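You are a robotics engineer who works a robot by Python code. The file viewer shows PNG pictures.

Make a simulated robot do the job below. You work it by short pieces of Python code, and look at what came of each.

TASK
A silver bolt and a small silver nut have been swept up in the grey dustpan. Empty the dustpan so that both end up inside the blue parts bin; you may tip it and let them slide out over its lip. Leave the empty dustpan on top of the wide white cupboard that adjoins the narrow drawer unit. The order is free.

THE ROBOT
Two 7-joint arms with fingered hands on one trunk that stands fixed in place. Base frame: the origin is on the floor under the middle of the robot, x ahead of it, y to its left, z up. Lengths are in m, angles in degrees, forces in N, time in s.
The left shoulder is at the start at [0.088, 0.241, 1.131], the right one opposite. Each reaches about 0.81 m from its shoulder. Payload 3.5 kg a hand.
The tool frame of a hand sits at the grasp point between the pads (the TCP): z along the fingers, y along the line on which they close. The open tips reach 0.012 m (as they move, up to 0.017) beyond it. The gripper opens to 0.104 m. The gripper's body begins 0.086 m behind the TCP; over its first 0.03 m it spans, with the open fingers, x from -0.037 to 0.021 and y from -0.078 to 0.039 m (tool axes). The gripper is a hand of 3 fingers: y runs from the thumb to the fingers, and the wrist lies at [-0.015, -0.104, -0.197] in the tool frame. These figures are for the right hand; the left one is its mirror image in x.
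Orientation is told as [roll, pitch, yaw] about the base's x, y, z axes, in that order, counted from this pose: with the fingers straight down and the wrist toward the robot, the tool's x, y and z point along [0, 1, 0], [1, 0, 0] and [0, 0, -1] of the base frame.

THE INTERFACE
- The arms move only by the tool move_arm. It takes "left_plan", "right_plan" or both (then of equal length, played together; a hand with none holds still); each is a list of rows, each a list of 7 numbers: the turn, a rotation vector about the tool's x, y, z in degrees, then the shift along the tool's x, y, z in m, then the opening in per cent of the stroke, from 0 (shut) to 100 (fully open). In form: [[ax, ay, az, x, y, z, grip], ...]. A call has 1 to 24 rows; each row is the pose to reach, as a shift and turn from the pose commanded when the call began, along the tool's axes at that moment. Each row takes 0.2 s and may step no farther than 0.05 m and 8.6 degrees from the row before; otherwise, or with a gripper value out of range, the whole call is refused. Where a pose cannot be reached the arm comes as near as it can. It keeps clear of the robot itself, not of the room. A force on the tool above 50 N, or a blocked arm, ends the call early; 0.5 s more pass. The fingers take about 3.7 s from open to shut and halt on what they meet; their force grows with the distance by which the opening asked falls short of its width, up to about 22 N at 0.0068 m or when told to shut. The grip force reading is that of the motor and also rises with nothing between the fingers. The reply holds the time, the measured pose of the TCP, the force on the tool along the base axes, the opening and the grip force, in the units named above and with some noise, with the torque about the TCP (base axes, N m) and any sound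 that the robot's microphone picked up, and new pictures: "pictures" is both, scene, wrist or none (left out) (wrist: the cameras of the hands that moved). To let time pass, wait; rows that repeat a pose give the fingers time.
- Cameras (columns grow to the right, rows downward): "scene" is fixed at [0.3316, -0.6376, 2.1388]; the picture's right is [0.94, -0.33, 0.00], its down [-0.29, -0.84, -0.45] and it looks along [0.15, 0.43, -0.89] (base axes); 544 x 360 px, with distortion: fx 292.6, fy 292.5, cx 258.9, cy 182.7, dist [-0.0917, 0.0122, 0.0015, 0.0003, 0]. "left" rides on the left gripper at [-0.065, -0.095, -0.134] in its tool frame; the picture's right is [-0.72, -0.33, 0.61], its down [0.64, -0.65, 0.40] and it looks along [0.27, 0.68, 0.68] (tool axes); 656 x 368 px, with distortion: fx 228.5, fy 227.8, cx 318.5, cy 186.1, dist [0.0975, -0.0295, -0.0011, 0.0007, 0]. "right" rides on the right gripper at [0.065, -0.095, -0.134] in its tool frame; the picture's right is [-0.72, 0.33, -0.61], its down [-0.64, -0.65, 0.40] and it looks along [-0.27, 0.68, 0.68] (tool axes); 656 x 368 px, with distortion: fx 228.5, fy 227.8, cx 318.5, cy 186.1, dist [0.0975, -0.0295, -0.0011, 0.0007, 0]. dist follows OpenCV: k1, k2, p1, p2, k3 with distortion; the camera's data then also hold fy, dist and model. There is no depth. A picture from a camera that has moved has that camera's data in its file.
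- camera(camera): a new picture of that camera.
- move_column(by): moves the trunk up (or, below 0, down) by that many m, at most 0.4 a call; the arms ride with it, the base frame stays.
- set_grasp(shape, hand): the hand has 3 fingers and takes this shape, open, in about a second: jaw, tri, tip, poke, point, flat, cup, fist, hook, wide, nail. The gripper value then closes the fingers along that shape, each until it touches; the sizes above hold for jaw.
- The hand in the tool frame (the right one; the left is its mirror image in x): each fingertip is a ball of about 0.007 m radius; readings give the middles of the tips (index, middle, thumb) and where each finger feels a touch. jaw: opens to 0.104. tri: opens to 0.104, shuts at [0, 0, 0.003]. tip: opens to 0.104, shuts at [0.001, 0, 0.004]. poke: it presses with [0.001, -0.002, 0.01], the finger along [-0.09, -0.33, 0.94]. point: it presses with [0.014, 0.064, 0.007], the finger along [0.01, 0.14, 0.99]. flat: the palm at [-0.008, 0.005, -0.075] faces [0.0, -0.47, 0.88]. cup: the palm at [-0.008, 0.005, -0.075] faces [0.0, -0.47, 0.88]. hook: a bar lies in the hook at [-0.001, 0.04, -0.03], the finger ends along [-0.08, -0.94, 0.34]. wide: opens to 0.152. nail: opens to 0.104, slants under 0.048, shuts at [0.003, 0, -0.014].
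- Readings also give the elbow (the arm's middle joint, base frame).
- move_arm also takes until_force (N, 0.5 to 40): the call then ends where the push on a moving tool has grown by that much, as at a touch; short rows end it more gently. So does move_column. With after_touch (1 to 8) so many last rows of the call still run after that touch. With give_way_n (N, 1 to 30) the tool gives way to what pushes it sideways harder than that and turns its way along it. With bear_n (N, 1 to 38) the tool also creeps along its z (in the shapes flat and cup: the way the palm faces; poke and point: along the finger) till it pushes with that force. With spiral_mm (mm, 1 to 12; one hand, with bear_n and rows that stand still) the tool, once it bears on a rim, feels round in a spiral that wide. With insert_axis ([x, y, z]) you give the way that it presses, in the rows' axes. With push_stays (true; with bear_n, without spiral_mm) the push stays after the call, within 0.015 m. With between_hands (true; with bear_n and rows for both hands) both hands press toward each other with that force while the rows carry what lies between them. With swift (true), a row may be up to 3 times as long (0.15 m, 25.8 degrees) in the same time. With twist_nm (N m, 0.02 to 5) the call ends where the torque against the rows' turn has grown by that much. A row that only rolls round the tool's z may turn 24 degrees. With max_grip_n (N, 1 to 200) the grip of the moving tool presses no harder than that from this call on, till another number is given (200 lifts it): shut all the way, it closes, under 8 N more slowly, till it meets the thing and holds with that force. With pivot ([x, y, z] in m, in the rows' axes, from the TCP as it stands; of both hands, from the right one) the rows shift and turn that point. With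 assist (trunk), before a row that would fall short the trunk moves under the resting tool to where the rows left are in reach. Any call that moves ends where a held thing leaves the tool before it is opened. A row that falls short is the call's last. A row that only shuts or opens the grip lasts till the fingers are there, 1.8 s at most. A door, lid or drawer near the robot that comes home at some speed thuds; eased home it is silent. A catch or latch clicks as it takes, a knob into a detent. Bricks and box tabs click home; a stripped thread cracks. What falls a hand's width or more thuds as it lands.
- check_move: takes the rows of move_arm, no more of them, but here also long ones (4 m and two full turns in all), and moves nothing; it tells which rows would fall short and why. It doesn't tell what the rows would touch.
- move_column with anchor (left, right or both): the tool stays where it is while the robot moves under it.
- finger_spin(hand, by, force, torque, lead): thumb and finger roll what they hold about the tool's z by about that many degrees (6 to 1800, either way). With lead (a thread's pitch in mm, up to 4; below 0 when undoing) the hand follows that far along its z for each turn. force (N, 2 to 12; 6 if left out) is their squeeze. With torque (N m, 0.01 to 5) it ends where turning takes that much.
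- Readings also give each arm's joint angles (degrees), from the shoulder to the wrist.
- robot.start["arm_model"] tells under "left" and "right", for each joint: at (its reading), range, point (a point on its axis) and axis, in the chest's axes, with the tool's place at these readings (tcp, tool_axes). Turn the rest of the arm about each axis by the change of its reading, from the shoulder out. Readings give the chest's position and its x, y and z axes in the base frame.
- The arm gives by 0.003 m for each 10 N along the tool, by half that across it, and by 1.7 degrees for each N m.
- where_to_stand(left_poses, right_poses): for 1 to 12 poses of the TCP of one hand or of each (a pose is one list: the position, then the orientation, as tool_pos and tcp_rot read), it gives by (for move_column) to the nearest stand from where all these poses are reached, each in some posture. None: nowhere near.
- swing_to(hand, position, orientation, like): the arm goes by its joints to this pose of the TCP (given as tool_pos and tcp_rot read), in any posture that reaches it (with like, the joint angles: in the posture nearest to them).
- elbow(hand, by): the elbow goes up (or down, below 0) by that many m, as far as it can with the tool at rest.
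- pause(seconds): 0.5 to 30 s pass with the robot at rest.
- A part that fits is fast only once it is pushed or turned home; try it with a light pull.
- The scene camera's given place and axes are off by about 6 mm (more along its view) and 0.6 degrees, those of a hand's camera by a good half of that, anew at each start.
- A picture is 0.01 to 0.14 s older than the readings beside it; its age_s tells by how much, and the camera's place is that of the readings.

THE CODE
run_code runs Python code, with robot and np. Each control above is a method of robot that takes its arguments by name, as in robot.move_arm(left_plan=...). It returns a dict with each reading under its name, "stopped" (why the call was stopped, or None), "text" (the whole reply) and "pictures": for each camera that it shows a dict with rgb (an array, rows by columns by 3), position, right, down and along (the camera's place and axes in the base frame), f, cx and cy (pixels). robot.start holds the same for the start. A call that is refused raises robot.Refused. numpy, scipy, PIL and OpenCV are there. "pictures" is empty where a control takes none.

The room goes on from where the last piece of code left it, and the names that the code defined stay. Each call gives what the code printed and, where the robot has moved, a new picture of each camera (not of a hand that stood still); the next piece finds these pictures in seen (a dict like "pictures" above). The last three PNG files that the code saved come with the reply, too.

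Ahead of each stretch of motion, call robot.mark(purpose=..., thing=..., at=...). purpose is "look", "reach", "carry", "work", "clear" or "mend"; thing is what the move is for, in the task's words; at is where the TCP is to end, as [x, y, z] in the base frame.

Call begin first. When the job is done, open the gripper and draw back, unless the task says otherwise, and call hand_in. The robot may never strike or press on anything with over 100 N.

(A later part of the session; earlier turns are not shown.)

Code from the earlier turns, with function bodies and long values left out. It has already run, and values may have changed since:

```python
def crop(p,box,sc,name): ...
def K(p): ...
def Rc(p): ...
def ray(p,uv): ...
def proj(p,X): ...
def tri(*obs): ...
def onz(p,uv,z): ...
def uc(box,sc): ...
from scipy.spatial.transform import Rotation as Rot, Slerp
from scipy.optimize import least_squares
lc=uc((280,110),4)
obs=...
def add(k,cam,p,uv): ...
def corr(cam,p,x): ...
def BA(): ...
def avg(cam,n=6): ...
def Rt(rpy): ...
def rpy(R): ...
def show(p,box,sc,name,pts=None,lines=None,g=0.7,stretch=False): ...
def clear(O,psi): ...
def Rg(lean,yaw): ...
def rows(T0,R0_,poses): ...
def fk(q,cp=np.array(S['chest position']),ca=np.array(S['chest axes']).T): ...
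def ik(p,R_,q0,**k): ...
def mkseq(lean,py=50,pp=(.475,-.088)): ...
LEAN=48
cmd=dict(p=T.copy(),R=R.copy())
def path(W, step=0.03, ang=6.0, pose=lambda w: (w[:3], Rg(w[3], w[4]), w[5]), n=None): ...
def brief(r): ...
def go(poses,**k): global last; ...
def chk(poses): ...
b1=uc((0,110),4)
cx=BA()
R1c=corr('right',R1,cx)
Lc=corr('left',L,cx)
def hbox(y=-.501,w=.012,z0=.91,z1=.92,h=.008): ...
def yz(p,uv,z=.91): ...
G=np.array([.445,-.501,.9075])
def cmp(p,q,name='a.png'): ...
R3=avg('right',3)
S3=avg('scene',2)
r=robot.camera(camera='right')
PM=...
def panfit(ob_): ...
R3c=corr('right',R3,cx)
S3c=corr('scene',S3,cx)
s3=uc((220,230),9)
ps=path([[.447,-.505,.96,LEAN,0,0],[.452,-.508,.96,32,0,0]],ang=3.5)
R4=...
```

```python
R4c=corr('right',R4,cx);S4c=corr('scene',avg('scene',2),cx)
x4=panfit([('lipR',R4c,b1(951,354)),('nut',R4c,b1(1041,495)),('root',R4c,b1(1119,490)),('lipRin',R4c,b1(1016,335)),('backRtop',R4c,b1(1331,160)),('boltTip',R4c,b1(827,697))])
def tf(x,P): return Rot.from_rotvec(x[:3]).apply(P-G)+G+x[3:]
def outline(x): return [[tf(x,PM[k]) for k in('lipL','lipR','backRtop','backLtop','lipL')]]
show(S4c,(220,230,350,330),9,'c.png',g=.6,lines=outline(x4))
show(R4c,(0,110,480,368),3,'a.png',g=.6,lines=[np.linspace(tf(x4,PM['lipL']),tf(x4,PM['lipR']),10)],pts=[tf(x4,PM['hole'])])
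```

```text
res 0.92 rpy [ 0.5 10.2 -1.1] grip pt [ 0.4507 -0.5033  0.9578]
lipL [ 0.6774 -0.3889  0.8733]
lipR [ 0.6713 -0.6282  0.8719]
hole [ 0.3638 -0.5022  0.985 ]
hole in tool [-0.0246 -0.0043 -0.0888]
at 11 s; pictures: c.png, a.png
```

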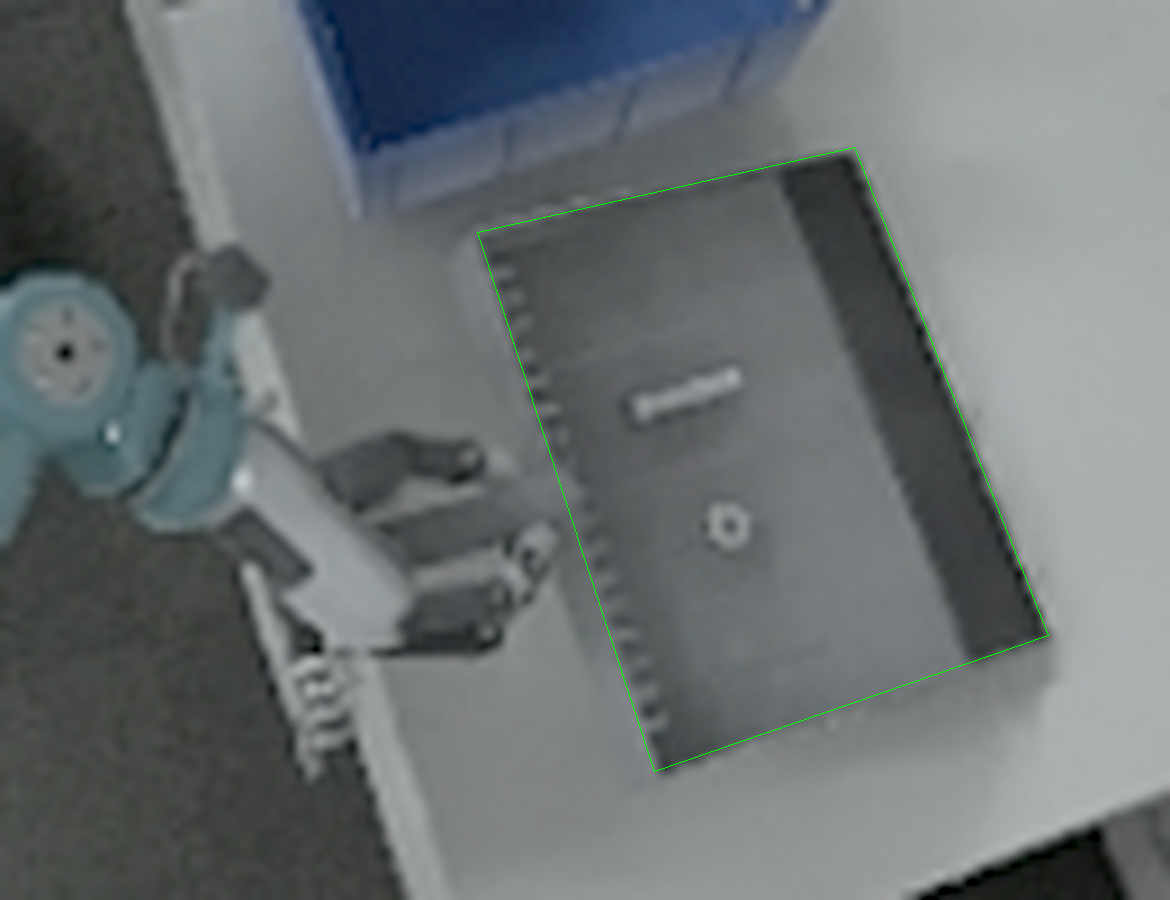

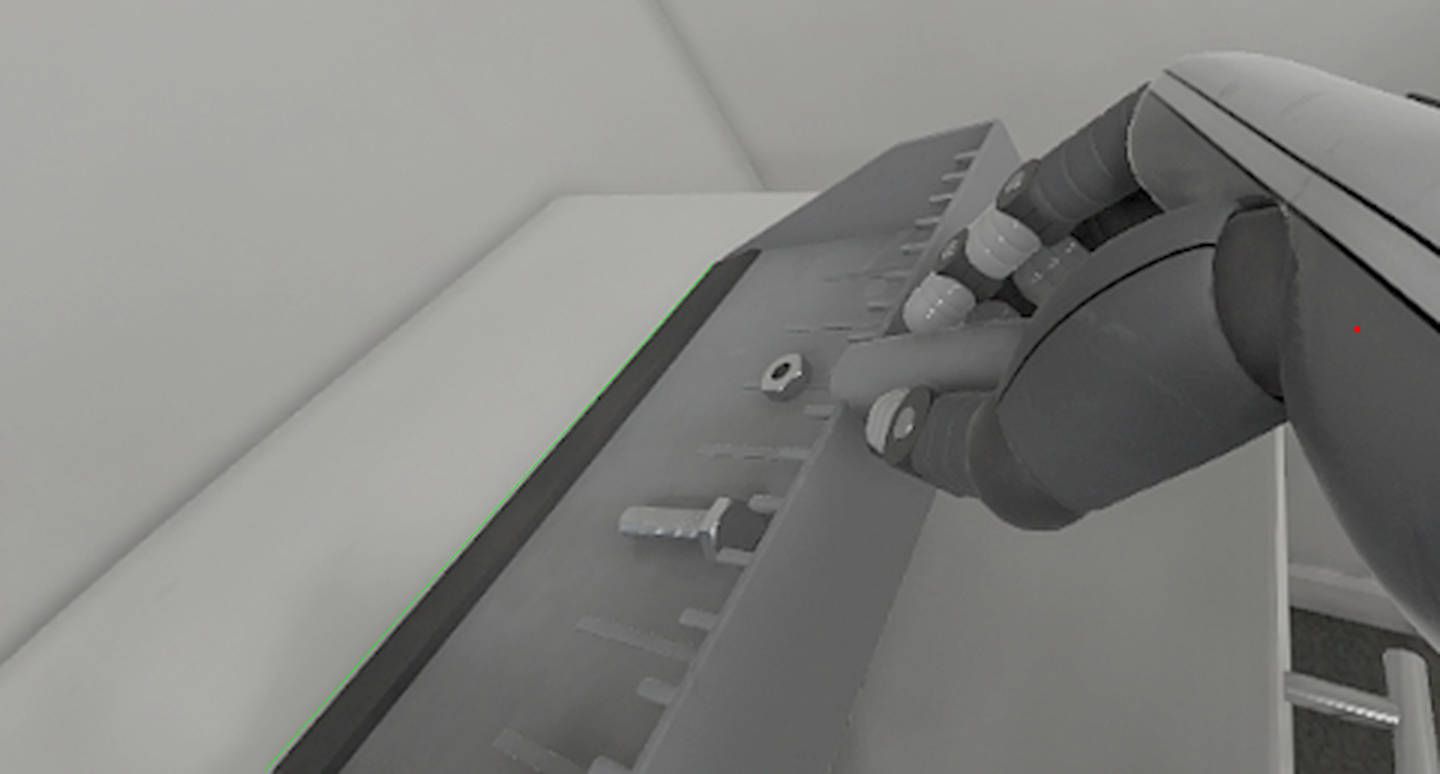

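```python
Tn=np.array(last['right_tool_pos']);Rn=Rt(last['right_tcp_rot'])
def intool(P): return (tf(x4,np.array(P))-Tn)@Rn
lipT=intool((PM['lipL']+PM['lipR'])/2);print(lipT)
grid=np.array([[x,y,.862] for x in np.linspace(.467,.68,23) for y in np.linspace(-.622,-.382,25)]);gridT=intool(grid)
def bindist(p,R_):
    X=p+gridT@R_.T;s=np.abs(X-[.55,-.273,.926])-[.12,.075,.065]
    return np.linalg.norm(np.maximum(s,0),axis=1).min().round(3),(X[:,2].min()-.862).round(3)
OFF=21.8
def lippose(w):
    R_=Rg(w[3]+OFF,w[4]);return (np.array(w[:3])-R_@lipT,R_,w[5])
YAW=72
Wend=[.518,-.31,1.025,4,YAW,0];pe=lippose(Wend);print(pe[0])
carry=path([[*cmd['p'],32,0,0],[.478,-.525,1.02,26,0,0],[.485,-.535,1.08,24,12,0],[.475,-.535,1.09,24,42,0],[*pe[0],4+OFF,YAW,0]],step=.02,ang=4.5)
chk(carry);print([bindist(p,R_) for p,R_,g in carry])
pour=path([Wend,[.52,-.305,1.008,20,YAW,0],[.522,-.298,1.006,55,YAW,0]],pose=lippose,ang=3)
chk(carry[::3]+pour[::2]+pour[-1:]);print([bindist(p,R_)[0] for p,R_,g in pour])
q=np.array(last['right_joint angles'])
for p,R_,g in carry[::3]+pour[::3]+pour[-1:]:
    q,e=ik(np.array(p),R_,q);J=fk(q)[2];print(q.round(0),round(e,1),'elb',J[3].round(2),'wr',J[5].round(2))
```

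```text
[0.04466451 0.00145321 0.2341675 ]
[ 0.44546218 -0.52854575  1.08670468]
23 every row is in reach
[(np.float64(0.039), np.float64(0.018)), (np.float64(0.043), np.float64(0.034)), (np.float64(0.048), np.float64(0.058)), (np.float64(0.052), np.float64(0.081)), (np.float64(0.056), np.float64(0.104)), (np.float64(0.053), np.float64(0.125)), (np.float64(0.047), np.float64(0.146)), (np.float64(0.045), np.float64(0.16)), (np.float64(0.039), np.float64(0.163)), (np.float64(0.039), np.float64(0.166)), (np.float64(0.041), np.float64(0.168)), (np.float64(0.042), np.float64(0.169)), (np.float64(0.043), np.float64(0.17)), (np.float64(0.044), np.float64(0.171)), (np.float64(0.044), np.float64(0.171)), (np.float64(0.043), np.float64(0.171)), (np.float64(0.043), np.float64(0.17)), (np.float64(0.041), np.float64(0.169)), (np.float64(0.04), np.float64(0.167)), (np.float64(0.037), np.float64(0.166)), (np.float64(0.035), np.float64(0.163)), (np.float64(0.033), np.float64(0.161)), (np.float64(0.031), np.float64(0.16))]
19 every row is in reach
[np.float64(0.03), np.float64(0.027), np.float64(0.023), np.float64(0.02), np.float64(0.017), np.float64(0.015), np.float64(0.015), np.float64(0.015), np.float64(0.015), np.float64(0.015), np.float64(0.015), np.float64(0.015), np.float64(0.014), np.float64(0.014), np.float64(0.014), np.float64(0.014), np.float64(0.014), np.float64(0.014), np.float64(0.014)]
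[ 79. 103. -90. 138.   8. -72. 172.] 0.0 elb [ 0.05 -0.54  1.15] wr [ 0.28 -0.41  1.05]
[ 82. 104. -85. 135.  12. -70. 169.] 0.0 elb [ 0.05 -0.54  1.15] wr [ 0.29 -0.42  1.09]
[ 85. 109. -77. 132.  22. -56. 158.] 0.0 elb [ 0.02 -0.53  1.16] wr [ 0.29 -0.45  1.13]
[ 81. 115. -72. 125.  33. -33. 145.] 0.0 elb [-0.   -0.52  1.18] wr [ 0.27 -0.5   1.15]
[ 59. 121. -62. 116.  38.  -5. 143.] 0.0 elb [-0.   -0.51  1.23] wr [ 0.27 -0.55  1.16]
[ 45. 123. -58. 105.  32.  20. 149.] 0.0 elb [ 0.02 -0.51  1.26] wr [ 0.27 -0.6   1.16]
[ 38. 120. -55.  93.  24.  39. 152.] 0.0 elb [ 0.04 -0.51  1.25] wr [ 0.28 -0.64  1.16]
[ 33. 116. -50.  83.  18.  55. 153.] 0.0 elb [ 0.06 -0.52  1.24] wr [ 0.29 -0.67  1.16]
[ 32. 116. -48.  82.  17.  56. 153.] 0.0 elb [ 0.07 -0.52  1.24] wr [ 0.29 -0.67  1.16]
[ 28. 123. -43.  87.  14.  52. 155.] 0.0 elb [ 0.07 -0.5   1.28] wr [ 0.3  -0.64  1.21]
[ 23. 132. -37.  91.  12.  48. 159.] 0.0 elb [ 0.07 -0.48  1.32] wr [ 0.31 -0.61  1.26]
[ 20. 142. -32.  93.  11.  46. 162.] 0.0 elb [ 0.08 -0.44  1.36] wr [ 0.32 -0.56  1.31]
[ 19. 147. -25.  95.   0.  45. 172.] 3.7 elb [ 0.08 -0.41  1.38] wr [ 0.34 -0.52  1.36]
[ 17. 147. -18.  93.  -5.  47. 172.] 29.3 elb [ 0.09 -0.41  1.38] wr [ 0.36 -0.49  1.38]
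[ 16. 147. -13.  91.  -8.  48. 172.] 46.0 elb [ 0.1  -0.41  1.38] wr [ 0.37 -0.47  1.39]
[ 16. 147. -13.  91.  -8.  48. 172.] 46.0 elb [ 0.1  -0.41  1.38] wr [ 0.37 -0.47  1.39]
at 11 s; pictures: scene
```

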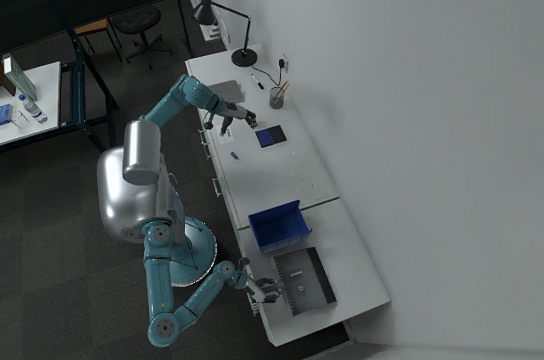

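```python
def sim(poses,q=None,verbose=False):
    q=np.array(last['right_joint angles']) if q is None else q;Q=[];E=[]
    for p,R_,g in poses:
        q,e=ik(np.array(p),R_,q);Q.append(q);E.append(e)
        if verbose: print(q.round(0),round(e,1),fk(q)[2][3].round(2))
    return np.array(Q),max(E)
for YAW,lm,zz,xx in [(72,28,1.11,.49),(72,30,1.12,.51),(80,30,1.12,.52),(60,29,1.11,.48),(80,27,1.11,.53)]:
    Wend=[.53,-.31,1.03,lm-OFF+1,YAW,0];pe=lippose(Wend)
    carry=path([[*cmd['p'],32,0,0],[.475,-.515,1.03,lm,0,0],[xx,-.515,zz,lm,14,0],[xx,-.52,zz+.005,lm,42,0],[*pe[0],lm+1,YAW,0]],step=.02,ang=4.5)
    pour=path([Wend,[.53,-.305,1.008,22,YAW,0],[.532,-.298,1.006,55,YAW,0]],pose=lippose,ang=3)
    Q,e=sim(carry[::2]+pour[::4]+pour[-1:])
    print(YAW,lm,zz,xx,len(carry),'err',round(e,1),'j6',Q[:,5].max().round(),'maxstep',np.abs(np.diff(Q,axis=0)).max().round(),Q[len(carry[::2])].round(),Q[-1].round())
r=robot.check_move(right_plan=rows(cmd['p'],cmd['R'],carry[::2]));print({k:v for k,v in r.items() if k!='pictures'})
```

```text
72 28 1.11 0.49 24 err 0.0 j6 -29.0 maxstep 28.0 [110. 101. -85.  82. 140. -62.  12.] [ 131.   66.  -71.   93.   86. -101.   47.]
72 30 1.12 0.51 24 err 0.0 j6 -36.0 maxstep 25.0 [107. 101. -80.  82. 137. -63.  14.] [ 128.   66.  -68.   93.   85. -102.   47.]
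80 30 1.12 0.52 26 err 0.0 j6 -37.0 maxstep 26.0 [103.  88. -76.  64. 141. -74.   5.] [129.  65. -71.  86.  89. -98.  37.]
60 29 1.11 0.48 21 err 0.0 j6 -31.0 maxstep 29.0 [110. 116. -82. 105. 127. -50.  32.] [ 125.   65.  -61.  100.   79. -111.   62.]
80 27 1.11 0.53 26 err 0.0 j6 -30.0 maxstep 31.0 [103.  89. -80.  62. 147. -73.   1.] [131.  65. -73.  86.  90. -97.  37.]
{'stopped': None, 'text': 'every row is in reach\nright fingertips at the last pose, as now bent (base frame): [[0.506, -0.532, 1.104], [0.505, -0.539, 1.09], [0.475, -0.528, 1.1]]', 'every row is in reach': '', 'right fingertips at the last pose, as now bent (base frame)': [[0.506, -0.532, 1.104], [0.505, -0.539, 1.09], [0.475, -0.528, 1.1]]}
at 11 s; pictures: scene
```

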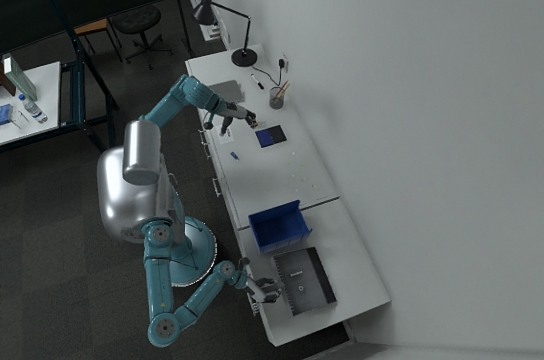

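```python
YAW=72;lm=28
Wend=[.525,-.31,1.03,lm-OFF+1,YAW,0];pe=lippose(Wend)
lift=path([[*cmd['p'],32,0,0],[.473,-.519,1.025,lm,0,0],[.495,-.52,1.105,lm,6,0]],step=.022,ang=4.5)
print([float(bindist(p,R_)[0]) for p,R_,g in lift])
if chk(lift):
    robot.mark(purpose='carry',thing='grey dustpan',at=[float(v) for v in pe[0]])
    go(lift)
    R5=avg('right',2);cmp(R4,R5)
```

```text
[0.039, 0.042, 0.046, 0.048, 0.049, 0.047, 0.048, 0.054, 0.058]
9 every row is in reach
time: 13.6
right_tool_pos: [0.4943, -0.5199, 1.1032]
right_tcp_rot: [62.3, -0.1, -83.9]
right_force: [-1.0, 0.1, -3.2]
right_torque: [-0.07, 0.27, 0.0]
right_gripper_width: 0.0174
right_grip_force: 22.0
right_shape: jaw
right_fingertips: [[0.0047, 0.0135, 0.0033], [-0.0108, 0.0132, 0.0024], [-0.0002, -0.0173, 0.0025]]
right_touch: [[0.0044, 0.0102, 0.0036], [-0.0117, 0.0103, 0.003], [0.0003, -0.0123, 0.0028]]
right_joint angles: [86.0, 104.2, -65.9, 131.0, 35.2, -66.5, 146.6]
right_elbow: [0.0446, -0.5382, 1.156]
right joints allow a turn about the tool's z of: [60.0, -80.0]
trunk travel left (down, up): [-0.229, 0.525]
chest position: [0.0693, -0.0001, 1.1345]
chest axes: [[0.9814, 0.0, -0.1919], [0.0, 1.0, 0.0002], [0.1919, -0.0002, 0.9814]]
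aim [ 0.495 -0.52   1.105] [ 62.  -0. -84.]
at 14 s; pictures: scene, right, a.png
```

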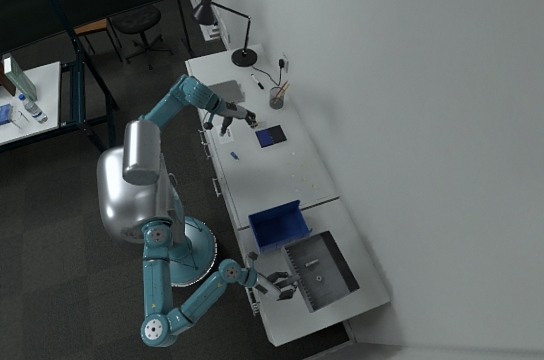

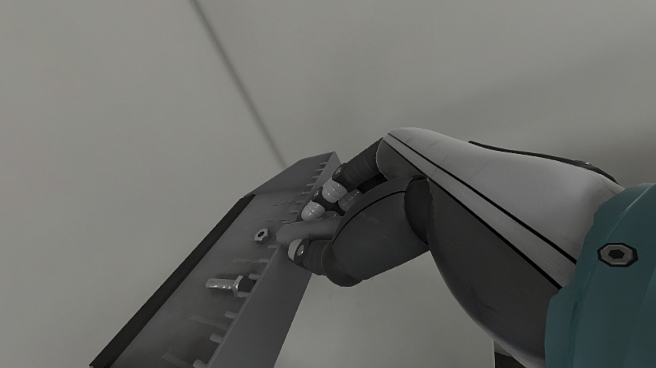

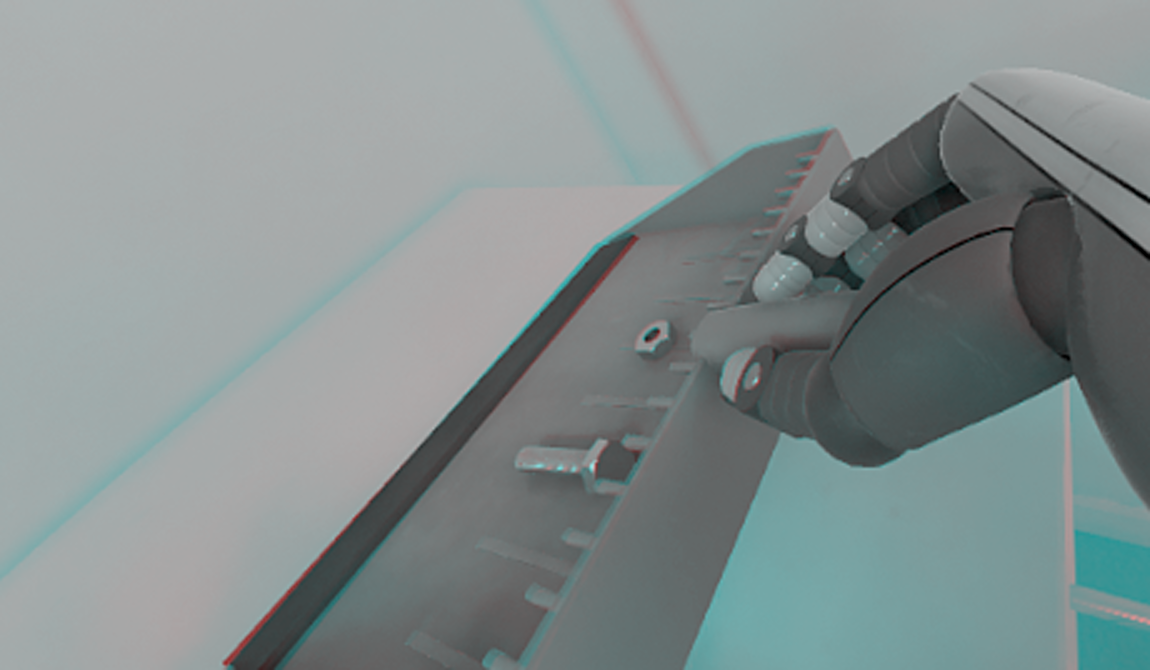

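```python
swing=path([[*cmd['p'],lm,6,0],[.495,-.522,1.115,lm,40,0],[*pe[0],lm+1,YAW,0]],step=.02,ang=5)
pour=path([Wend,[.525,-.305,1.01,22,YAW,0],[.527,-.298,1.008,55,YAW,0]],pose=lippose,ang=3)
print(min(float(bindist(p,R_)[0]) for p,R_,g in swing))
if chk(swing) and chk(swing[::2]+pour[::2]):
    go(swing)
    R6=avg('right',2);cmp(R4,R6);S6c=corr('scene',avg('scene',2),cx)
    show(R6,(0,110,340,368),4,'b.png',g=.6)
    show(S6c,(220,180,350,300),8,'c.png',g=.6)
```

```text
0.037
16 every row is in reach
17 every row is in reach
time: 17.0
right_tool_pos: [0.4525, -0.5251, 1.1027]
right_tcp_rot: [61.2, -0.2, -18.2]
right_force: [-0.4, -0.5, -3.0]
right_torque: [-0.25, 0.07, 0.0]
right_gripper_width: 0.0168
right_grip_force: 21.9
right_shape: jaw
right_fingertips: [[0.0047, 0.0135, 0.0033], [-0.0115, 0.0142, 0.0035], [-0.0002, -0.0173, 0.0025]]
right_touch: [[0.0053, 0.0099, 0.0036], [-0.0119, 0.0089, 0.0026], [-0.0005, -0.0119, 0.0023]]
right_joint angles: [102.4, 102.6, -80.7, 82.4, 144.5, -60.2, 9.3]
right_elbow: [0.0507, -0.543, 1.1338]
right joints allow a turn about the tool's z of: [80.0, -30.0]
trunk travel left (down, up): [-0.229, 0.525]
chest position: [0.07, 0.0005, 1.1348]
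chest axes: [[0.9816, 0.0, -0.1909], [0.0, 1.0, 0.0002], [0.1909, -0.0002, 0.9816]]
aim [ 0.4536 -0.5249  1.1045] [ 61.   0. -18.]
at 17 s; pictures: scene, right, a.png, b.png, c.png
```

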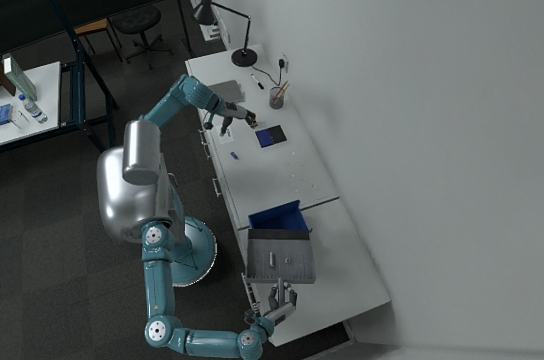

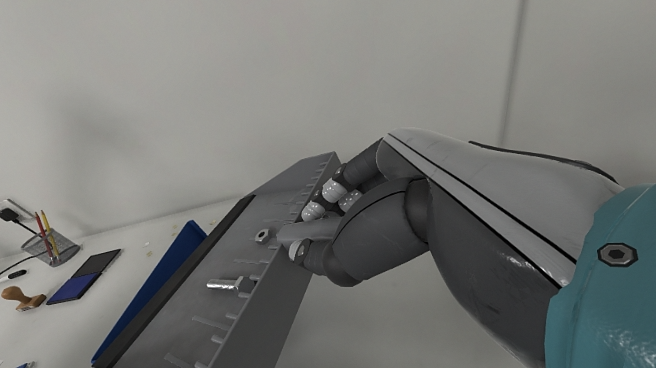

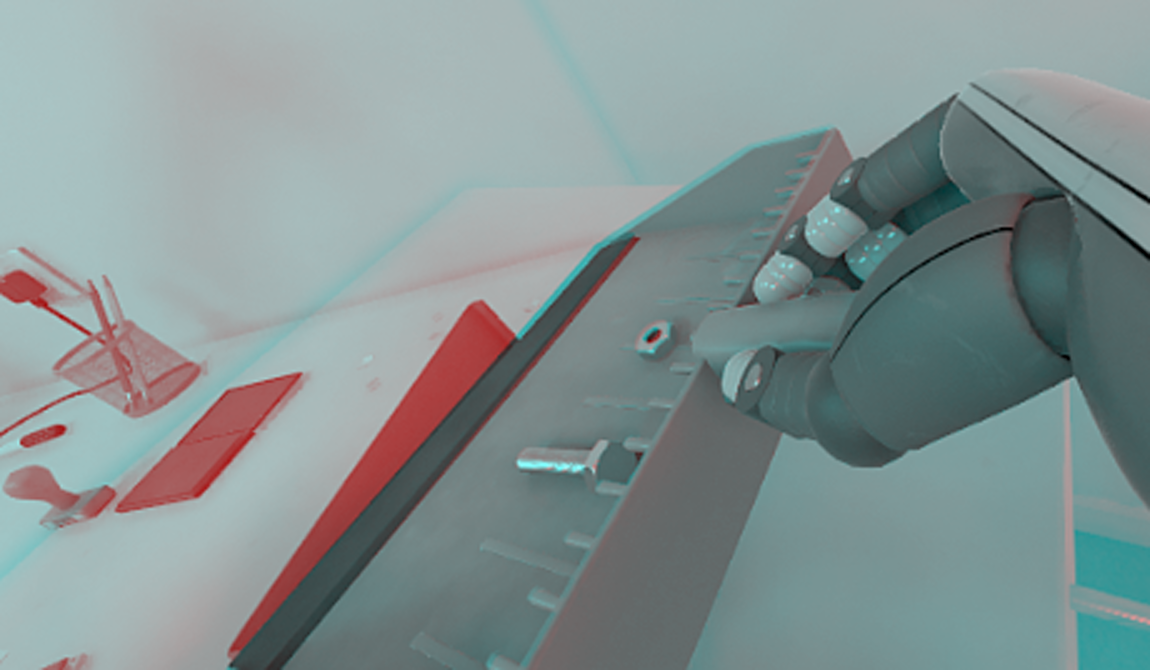

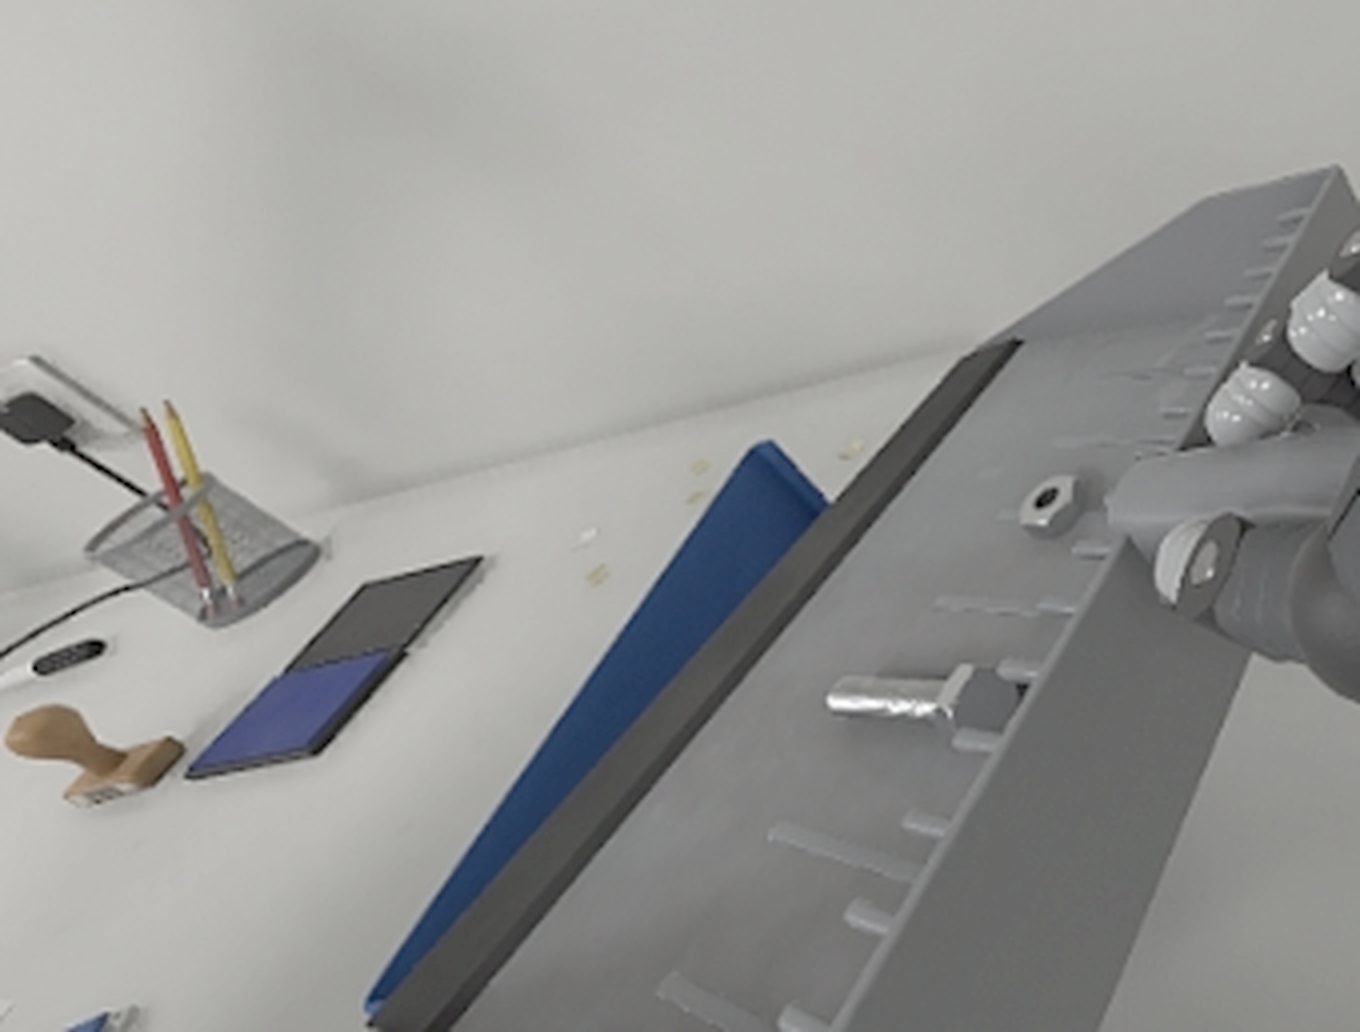

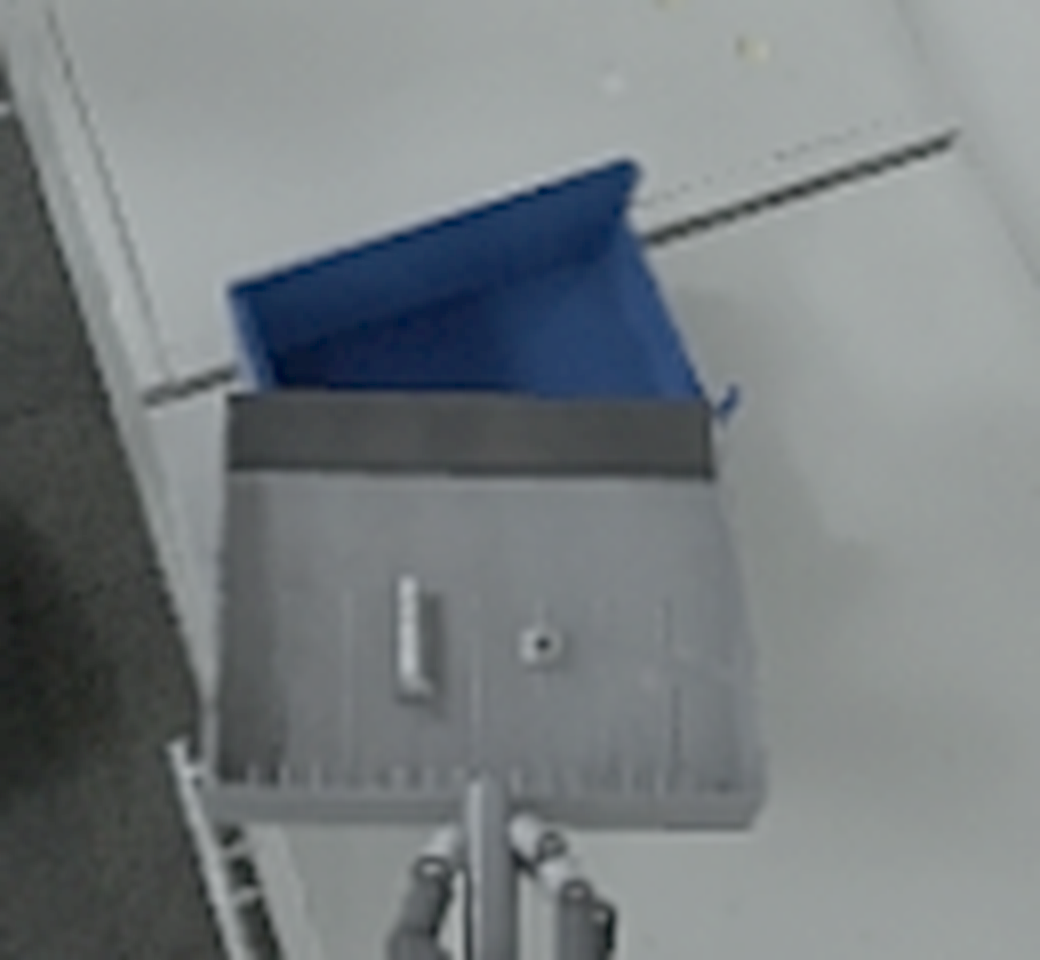

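```python
R6c=corr('right',R6,cx);s6=uc((220,180),8)
x6=panfit([('lipR',R6c,b1(958,360)),('nut',R6c,b1(1045,497)),('root',R6c,b1(1120,490)),('lipRin',R6c,b1(1024,342)),('backRtop',R6c,b1(1337,167)),('boltTip',R6c,b1(829,698)),('lipL',S6c,s6(229,394)),('lipR',S6c,s6(709,402)),('nut',S6c,s6(541,644)),('lipRin',S6c,s6(716,479)),('lipLin',S6c,s6(228,469))])
print(onz(R6c,b1(762,443),.988),onz(R6c,b1(366,1003),.988))
```

```text
res 1.02 rpy [ 1.4  7.4 70.4] grip pt [ 0.4496 -0.5241  1.1006]
lipL [ 0.414  -0.2686  1.0291]
lipR [ 0.6388 -0.3509  1.0239]
hole [ 0.4208 -0.6073  1.1235]
hole in tool [-0.0242 -0.0044 -0.0871]
[ 0.6629 -0.2087  0.988 ] [ 0.435  -0.2024  0.988 ]
at 17 s; pictures: none, as the robot has not moved
```

```python
W2=[.522,-.298,1.009,42,YAW,0]
pour=path([Wend,[.522,-.30,1.011,20,YAW,0],W2],pose=lippose,ang=2.4)
if chk(pour):
    robot.mark(purpose='work',thing='grey dustpan',at=[float(v) for v in pour[-1][0]])
    go(pour)
    show(avg('scene',2),(220,180,350,300),8,'c.png',g=.6)
    show(avg('left',2),(440,20,656,280),4,'b.png',g=.6)
```

```text
17 every row is in reach
time: 20.7
right_tool_pos: [0.475, -0.436, 1.198]
right_tcp_rot: [26.3, 0.1, -18.2]
right_force: [0.0, 0.1, -2.9]
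right_torque: [-0.12, 0.06, -0.05]
right_gripper_width: 0.0169
right_grip_force: 21.8
right_shape: jaw
right_fingertips: [[0.005, 0.0143, 0.0044], [-0.0111, 0.014, 0.0032], [-0.0002, -0.0173, 0.0025]]
right_touch: [[0.005, 0.0103, 0.0033], [-0.0109, 0.0099, 0.0029], [-0.0007, -0.0125, 0.0025]]
right_joint angles: [110.0, 79.6, -51.1, 95.1, 92.9, -93.4, 44.5]
right_elbow: [0.1601, -0.5343, 1.1618]
right joints allow a turn about the tool's z of: [100.0, -100.0]
trunk travel left (down, up): [-0.229, 0.525]
chest position: [0.0699, 0.0006, 1.1348]
chest axes: [[0.9816, 0.0, -0.1909], [0.0, 1.0, 0.0001], [0.1909, -0.0001, 0.9816]]
heard: thud, thud
aim [ 0.4763 -0.434   1.1994] [ 26.2   0.  -18. ]
at 21 s; pictures: scene, right, c.png, b.png
```

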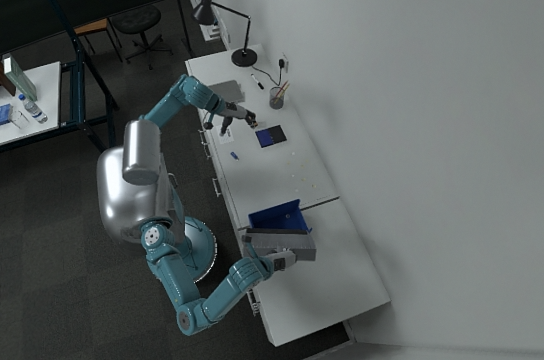

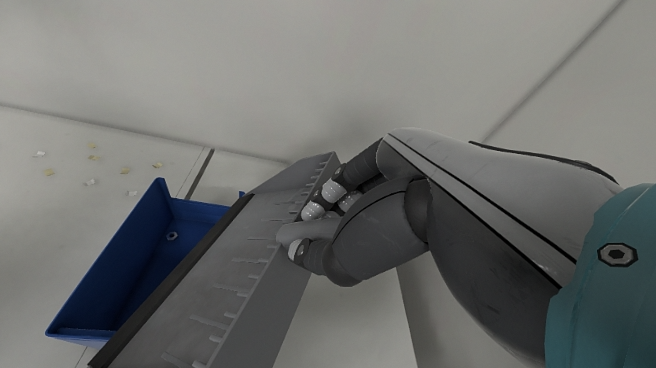

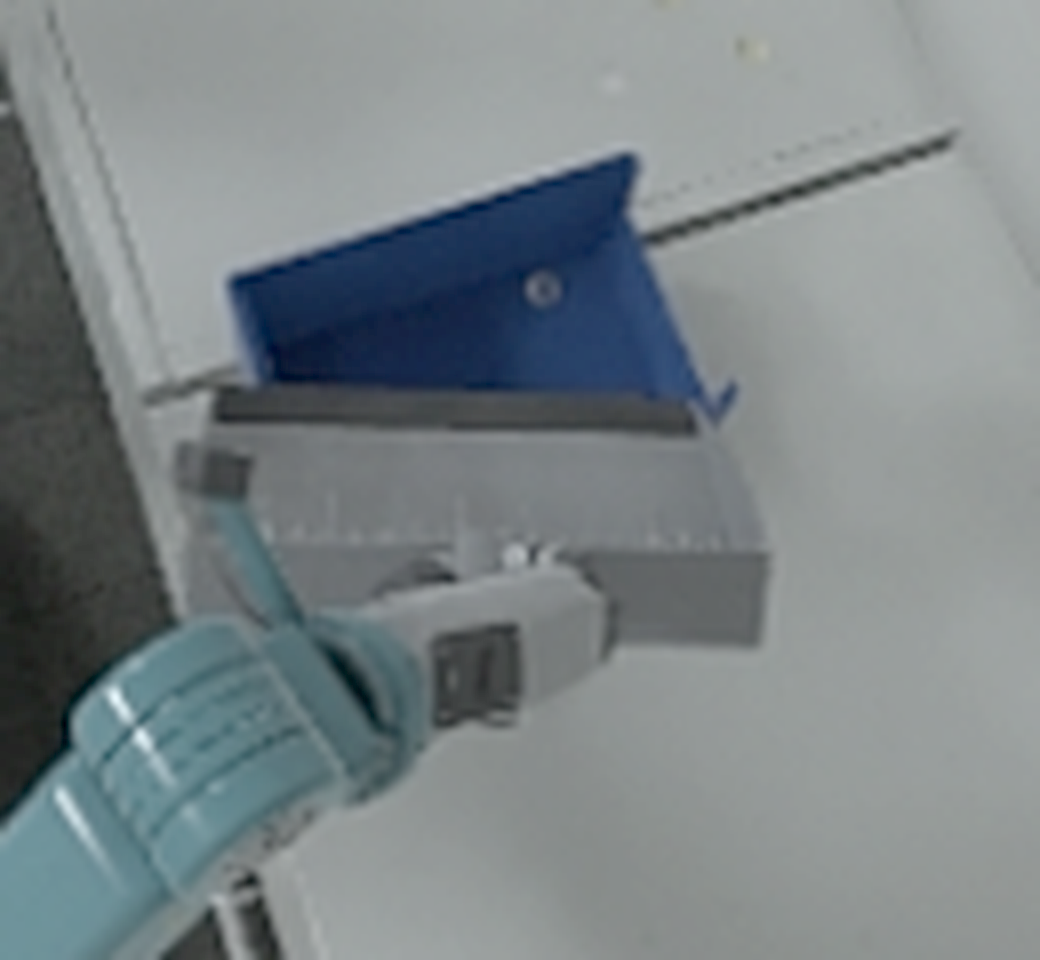

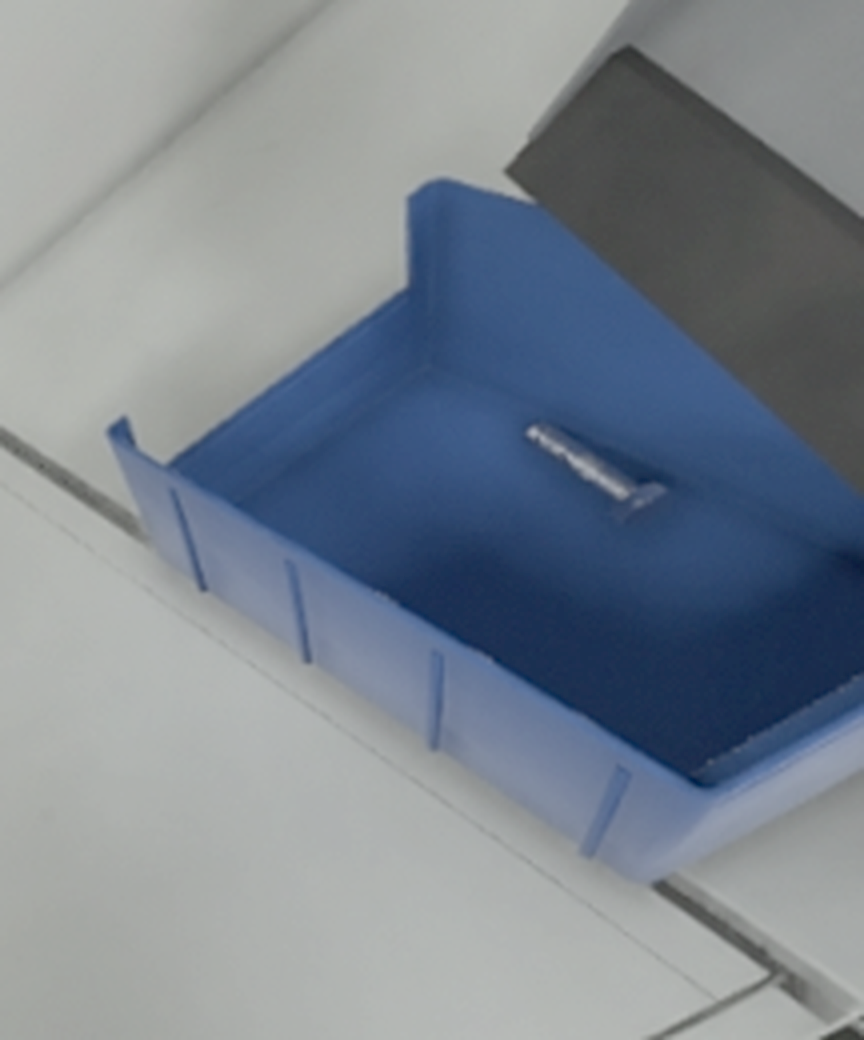

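```python
ZT=.862
ob={k:onz(Lc,lc(*uv),ZT+.004) for k,uv in dict(usb1=(458,808),usb2=(473,822),usb3=(392,895),usb4=(415,919),usb5=(436,829),c1=(516,171),c2=(593,258),c3=(485,249),c4=(475,326),c5=(378,389),c6=(387,293),c7=(302,385),pad1=(300,620),pad2=(217,453),edge=(800,1030),edge2=(878,955)).items()}
print({k:v[:2].tolist() for k,v in ob.items()})
print(onz(Lc,lc(590,1025),ZT),onz(Lc,lc(878,880),ZT),onz(Lc,lc(735,1030),ZT))
qq=np.array([81.,40,-93,140,13,-97,150])
for ps_ in (15,20,25,30,35,40,45,50,55):
    best=max((clear(np.array([x,y]),np.radians(ps_)),x,y) for x in np.arange(.42,.53,.003) for y in np.arange(-.14,0,.003))
    u=np.array([np.cos(np.radians(ps_)),np.sin(np.radians(ps_))]);O=np.array(best[1:]);p=np.r_[O-.023*u,.908]
    print(ps_,np.round(best,3),'tail',(O-.125*u).round(3),[(l,ik(p,Rg(l,ps_+1.5),qq)[0].round()[[3,5,6]].tolist(),round(ik(p,Rg(l,ps_+1.5),qq)[1])) for l in(40,50,60)])
```

```text
{'usb1': [0.4947, 0.1505], 'usb2': [0.486, 0.1469], 'usb3': [0.4773, 0.2077], 'usb4': [0.4636, 0.2014], 'usb5': [0.4919, 0.1674], 'c1': [0.7985, -0.1105], 'c2': [0.708, -0.1029], 'c3': [0.7636, -0.0606], 'c4': [0.7205, -0.0224], 'c5': [0.7279, 0.0547], 'c6': [0.7868, 0.0092], 'c7': [0.7707, 0.0996], 'pad1': [0.6274, 0.1849], 'pad2': [0.7715, 0.1856], 'edge': [0.3696, 0.0657], 'edge2': [0.3794, 0.022]}
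[0.3988 0.1459 0.862 ] [0.3991 0.0034 0.862 ] [0.3776 0.0897 0.862 ]
15 [ 0.032  0.438 -0.026] tail [ 0.317 -0.058] [(40, [125.0, -115.0, 112.0], 0), (50, [132.0, -115.0, 172.0], 70), (60, [121.0, -115.0, 172.0], 59)]
20 [ 0.032  0.447 -0.029] tail [ 0.33  -0.072] [(40, [129.0, -115.0, 112.0], 0), (50, [132.0, -115.0, 172.0], 54), (60, [124.0, -115.0, 172.0], 44)]
25 [ 0.032  0.456 -0.044] tail [ 0.343 -0.097] [(40, [134.0, -115.0, 114.0], 0), (50, [135.0, -115.0, 172.0], 36), (60, [128.0, -115.0, 172.0], 28)]
30 [ 0.028  0.462 -0.065] tail [ 0.354 -0.127] [(40, [139.0, -115.0, 119.0], 0), (50, [138.0, -115.0, 172.0], 19), (60, [133.0, -115.0, 172.0], 11)]
35 [ 0.023  0.465 -0.077] tail [ 0.363 -0.149] [(40, [143.0, -115.0, 134.0], 0), (50, [141.0, -115.0, 172.0], 3), (60, [136.0, -115.0, 170.0], 0)]
40 [ 0.017  0.468 -0.086] tail [ 0.372 -0.166] [(40, [144.0, -110.0, 161.0], 4), (50, [143.0, -114.0, 156.0], 0), (60, [139.0, -115.0, 155.0], 0)]
45 [ 0.017  0.495 -0.044] tail [ 0.407 -0.132] [(40, [137.0, -102.0, 157.0], 0), (50, [135.0, -106.0, 151.0], 0), (60, [130.0, -110.0, 146.0], 0)]
50 [ 0.018  0.492 -0.068] tail [ 0.412 -0.164] [(40, [141.0, -91.0, 154.0], 0), (50, [139.0, -97.0, 147.0], 0), (60, [135.0, -103.0, 142.0], 0)]
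55 [ 0.019  0.492 -0.095] tail [ 0.42  -0.197] [(40, [142.0, -77.0, 150.0], 0), (50, [141.0, -85.0, 142.0], 0), (60, [138.0, -93.0, 136.0], 0)]
at 21 s; pictures: none, as the robot has not moved
```

```python
Tn=np.array([0.4525,-0.5251,1.1027]);Rn=Rt([61.2,-0.2,-18.2])
def intool(P): return (tf(x6,np.array(P))-Tn)@Rn
lipT=intool((PM['lipL']+PM['lipR'])/2);gridT=intool(grid);print(lipT)
handT=np.array([[x,y,z] for x in(-.028,.024) for y in(-.06,0,.07) for z in(-.075,-.04,0)]+[[x,y,z] for x in(-.037,.021) for y in(-.078,0,.039) for z in(-.086,-.116)])
def hbin(p,R_):
    X=p+handT@R_.T;s=np.abs(X-[.55,-.268,.926])-[.12,.077,.065];return float(np.linalg.norm(np.maximum(s,0),axis=1).min().round(3))
LH=np.array([[.413,.0175,1.286],[.41,.0175,1.33],[.531,.0175,1.285],[.378,-.048,1.42],[.43,.02,1.39]])
def hleft(p,R_):
    X=p+np.array([[.065,-.095,-.134],[-.015,-.104,-.197],[0,0,-.1]])@R_.T
    return float((np.linalg.norm(X[:,None]-LH[None],axis=2)-np.array([.03,.065,.04])[:,None]-.02).min().round(3))
lip0=cmd['p']+cmd['R']@lipT
PY=46.5;LIP=np.array([.645,.106])
W3=[*LIP,.885,25,PY,0]
over=path([[*lip0,42,YAW,0],[.56,-.16,1.02,22,68,0],[.625,.03,.995,20,56,0],[.645,.104,.945,23,PY+1,0],W3],pose=lippose,step=.028,ang=4.5)
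chk(over)
q=np.array(last['right_joint angles'])
for p,R_,g in over:
    q,e=ik(np.array(p),R_,q);print(p.round(3),float(bindist(p,R_)[0]),hbin(p,R_),hleft(p,R_),q.round(),round(e,1))
u=np.array([np.cos(np.radians(45)),np.sin(np.radians(45))]);PF=np.r_[LIP-.235*u,.908];RF=Rg(25+OFF,PY)
print(PF,hbin(PF,RF));chk(over[::2]+over[-1:]+[(PF,RF,0)])
```

```text
[0.04291432 0.00265172 0.23620886]
21 every row is in reach
[ 0.476 -0.431  1.197] 0.015 0.214 0.315 [109.  80. -51.  96.  94. -92.  45.] 0.0
[ 0.476 -0.424  1.192] 0.017 0.205 0.316 [108.  83. -51.  98.  96. -88.  47.] 0.0
[ 0.477 -0.412  1.183] 0.02 0.19 0.317 [105.  86. -53. 102. 100. -81.  50.] 0.0
[ 0.477 -0.398  1.172] 0.022 0.173 0.315 [103.  90. -55. 106. 102. -74.  53.] 0.0
[ 0.478 -0.378  1.161] 0.024 0.154 0.308 [101.  93. -57. 111. 103. -66.  58.] 0.0
[ 0.481 -0.352  1.153] 0.025 0.143 0.291 [100.  93. -59. 117. 100. -61.  65.] 0.0
[ 0.486 -0.325  1.151] 0.026 0.14 0.267 [100.  91. -58. 121.  95. -61.  74.] 0.0
[ 0.49  -0.298  1.148] 0.034 0.137 0.243 [100.  88. -59. 125.  89. -61.  83.] 0.0
[ 0.494 -0.272  1.145] 0.041 0.133 0.219 [101.  84. -59. 128.  82. -63.  91.] 0.0
[ 0.498 -0.245  1.141] 0.047 0.129 0.198 [101.  79. -59. 131.  76. -66. 100.] 0.0
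[ 0.501 -0.219  1.137] 0.053 0.125 0.177 [102.  74. -60. 133.  70. -70. 108.] 0.0
[ 0.505 -0.192  1.132] 0.057 0.12 0.159 [102.  68. -62. 135.  65. -75. 116.] 0.0
[ 0.507 -0.165  1.126] 0.062 0.114 0.133 [103.  62. -64. 136.  60. -80. 123.] 0.0
[ 0.508 -0.139  1.121] 0.066 0.109 0.104 [104.  55. -66. 136.  56. -86. 129.] 0.0
[ 0.509 -0.112  1.115] 0.069 0.105 0.075 [105.  48. -68. 136.  53. -92. 135.] 0.0
[ 0.509 -0.086  1.108] 0.073 0.107 0.047 [105.  40. -71. 134.  50. -98. 140.] 0.0
[ 0.509 -0.061  1.098] 0.08 0.112 0.025 [ 106.   33.  -74.  132.   48. -102.  145.] 0.0
[ 0.509 -0.04   1.081] 0.085 0.114 0.021 [ 105.   27.  -77.  130.   46. -106.  149.] 0.0
[ 0.509 -0.035  1.055] 0.081 0.103 0.042 [ 103.   26.  -80.  129.   43. -107.  151.] 0.0
[ 0.51  -0.033  1.037] 0.082 0.094 0.059 [ 101.   25.  -82.  129.   41. -106.  152.] 0.0
[ 0.51  -0.032  1.028] 0.082 0.089 0.067 [ 101.   25.  -83.  129.   40. -106.  152.] 0.0
[ 0.47882991 -0.06017009  0.908     ] 0.027
13 every row is in reach
at 21 s; pictures: scene
```

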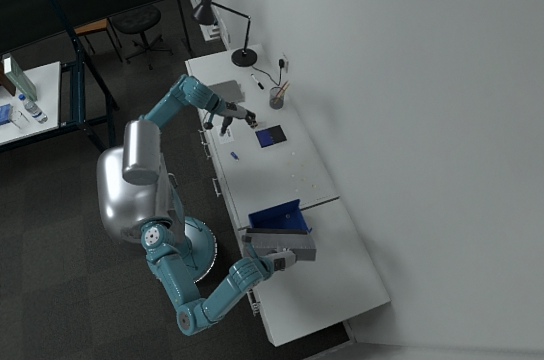

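```python
over=path([[*lip0,42,YAW,0],[.555,-.18,1.025,21,68,0],[.615,.01,.97,21,56,0],W3],pose=lippose,step=.028,ang=4.5)
cl=np.array([[float(bindist(p,R_)[0]),hbin(p,R_),hleft(p,R_)] for p,R_,g in over]);print(cl.T)
if chk(over) and cl[:,0].min()>=.014 and cl[3:,0].min()>.02 and cl[:,2].min()>.045:
    robot.mark(purpose='carry',thing='empty grey dustpan',at=[float(v) for v in PF])
    go(over)
    R7c=corr('right',avg('right',2),cx);S7c=corr('scene',avg('scene',2),cx);L7c=corr('left',avg('left',2),cx)
    show(R7c,(0,110,340,368),4,'a.png',g=.6)
    show(L7c,(280,110,600,368),4,'b.png',g=.6)
    show(S7c,(200,110,330,230),8,'c.png',g=.6)
```

```text
[[0.015 0.019 0.022 0.026 0.028 0.03  0.03  0.028 0.031 0.034 0.036 0.037
  0.037 0.038 0.037 0.036 0.035 0.046 0.064 0.076 0.082]
 [0.215 0.209 0.197 0.183 0.166 0.148 0.143 0.14  0.135 0.129 0.121 0.113
  0.104 0.094 0.084 0.073 0.068 0.072 0.082 0.086 0.089]
 [0.317 0.321 0.327 0.331 0.331 0.319 0.293 0.268 0.244 0.222 0.202 0.185
  0.166 0.14  0.116 0.094 0.076 0.064 0.061 0.064 0.067]]
21 every row is in reach
time: 25.5
right_tool_pos: [0.5103, -0.0327, 1.0267]
right_tcp_rot: [43.1, 0.1, -43.3]
right_force: [-1.1, 0.5, -2.7]
right_torque: [-0.13, 0.14, 0.01]
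right_gripper_width: 0.0162
right_grip_force: 21.9
right_shape: jaw
right_fingertips: [[0.005, 0.0143, 0.0044], [-0.0111, 0.014, 0.0032], [-0.0002, -0.0173, 0.0025]]
right_touch: [[0.0054, 0.0103, 0.0037], [-0.011, 0.0106, 0.0025], [0.0001, -0.0118, 0.0026]]
right_joint angles: [97.6, 24.7, -80.5, 128.9, 37.6, -107.1, 149.5]
right_elbow: [0.3737, -0.3404, 1.1178]
right joints allow a turn about the tool's z of: [30.0, -360.0]
trunk travel left (down, up): [-0.229, 0.525]
chest position: [0.07, 0.0008, 1.1348]
chest axes: [[0.9816, 0.0, -0.191], [0.0, 1.0, -0.0001], [0.191, 0.0001, 0.9816]]
aim [ 0.5102 -0.0322  1.0278] [ 43.2   0.  -43.5]
at 26 s; pictures: scene, right, a.png, b.png, c.png
```

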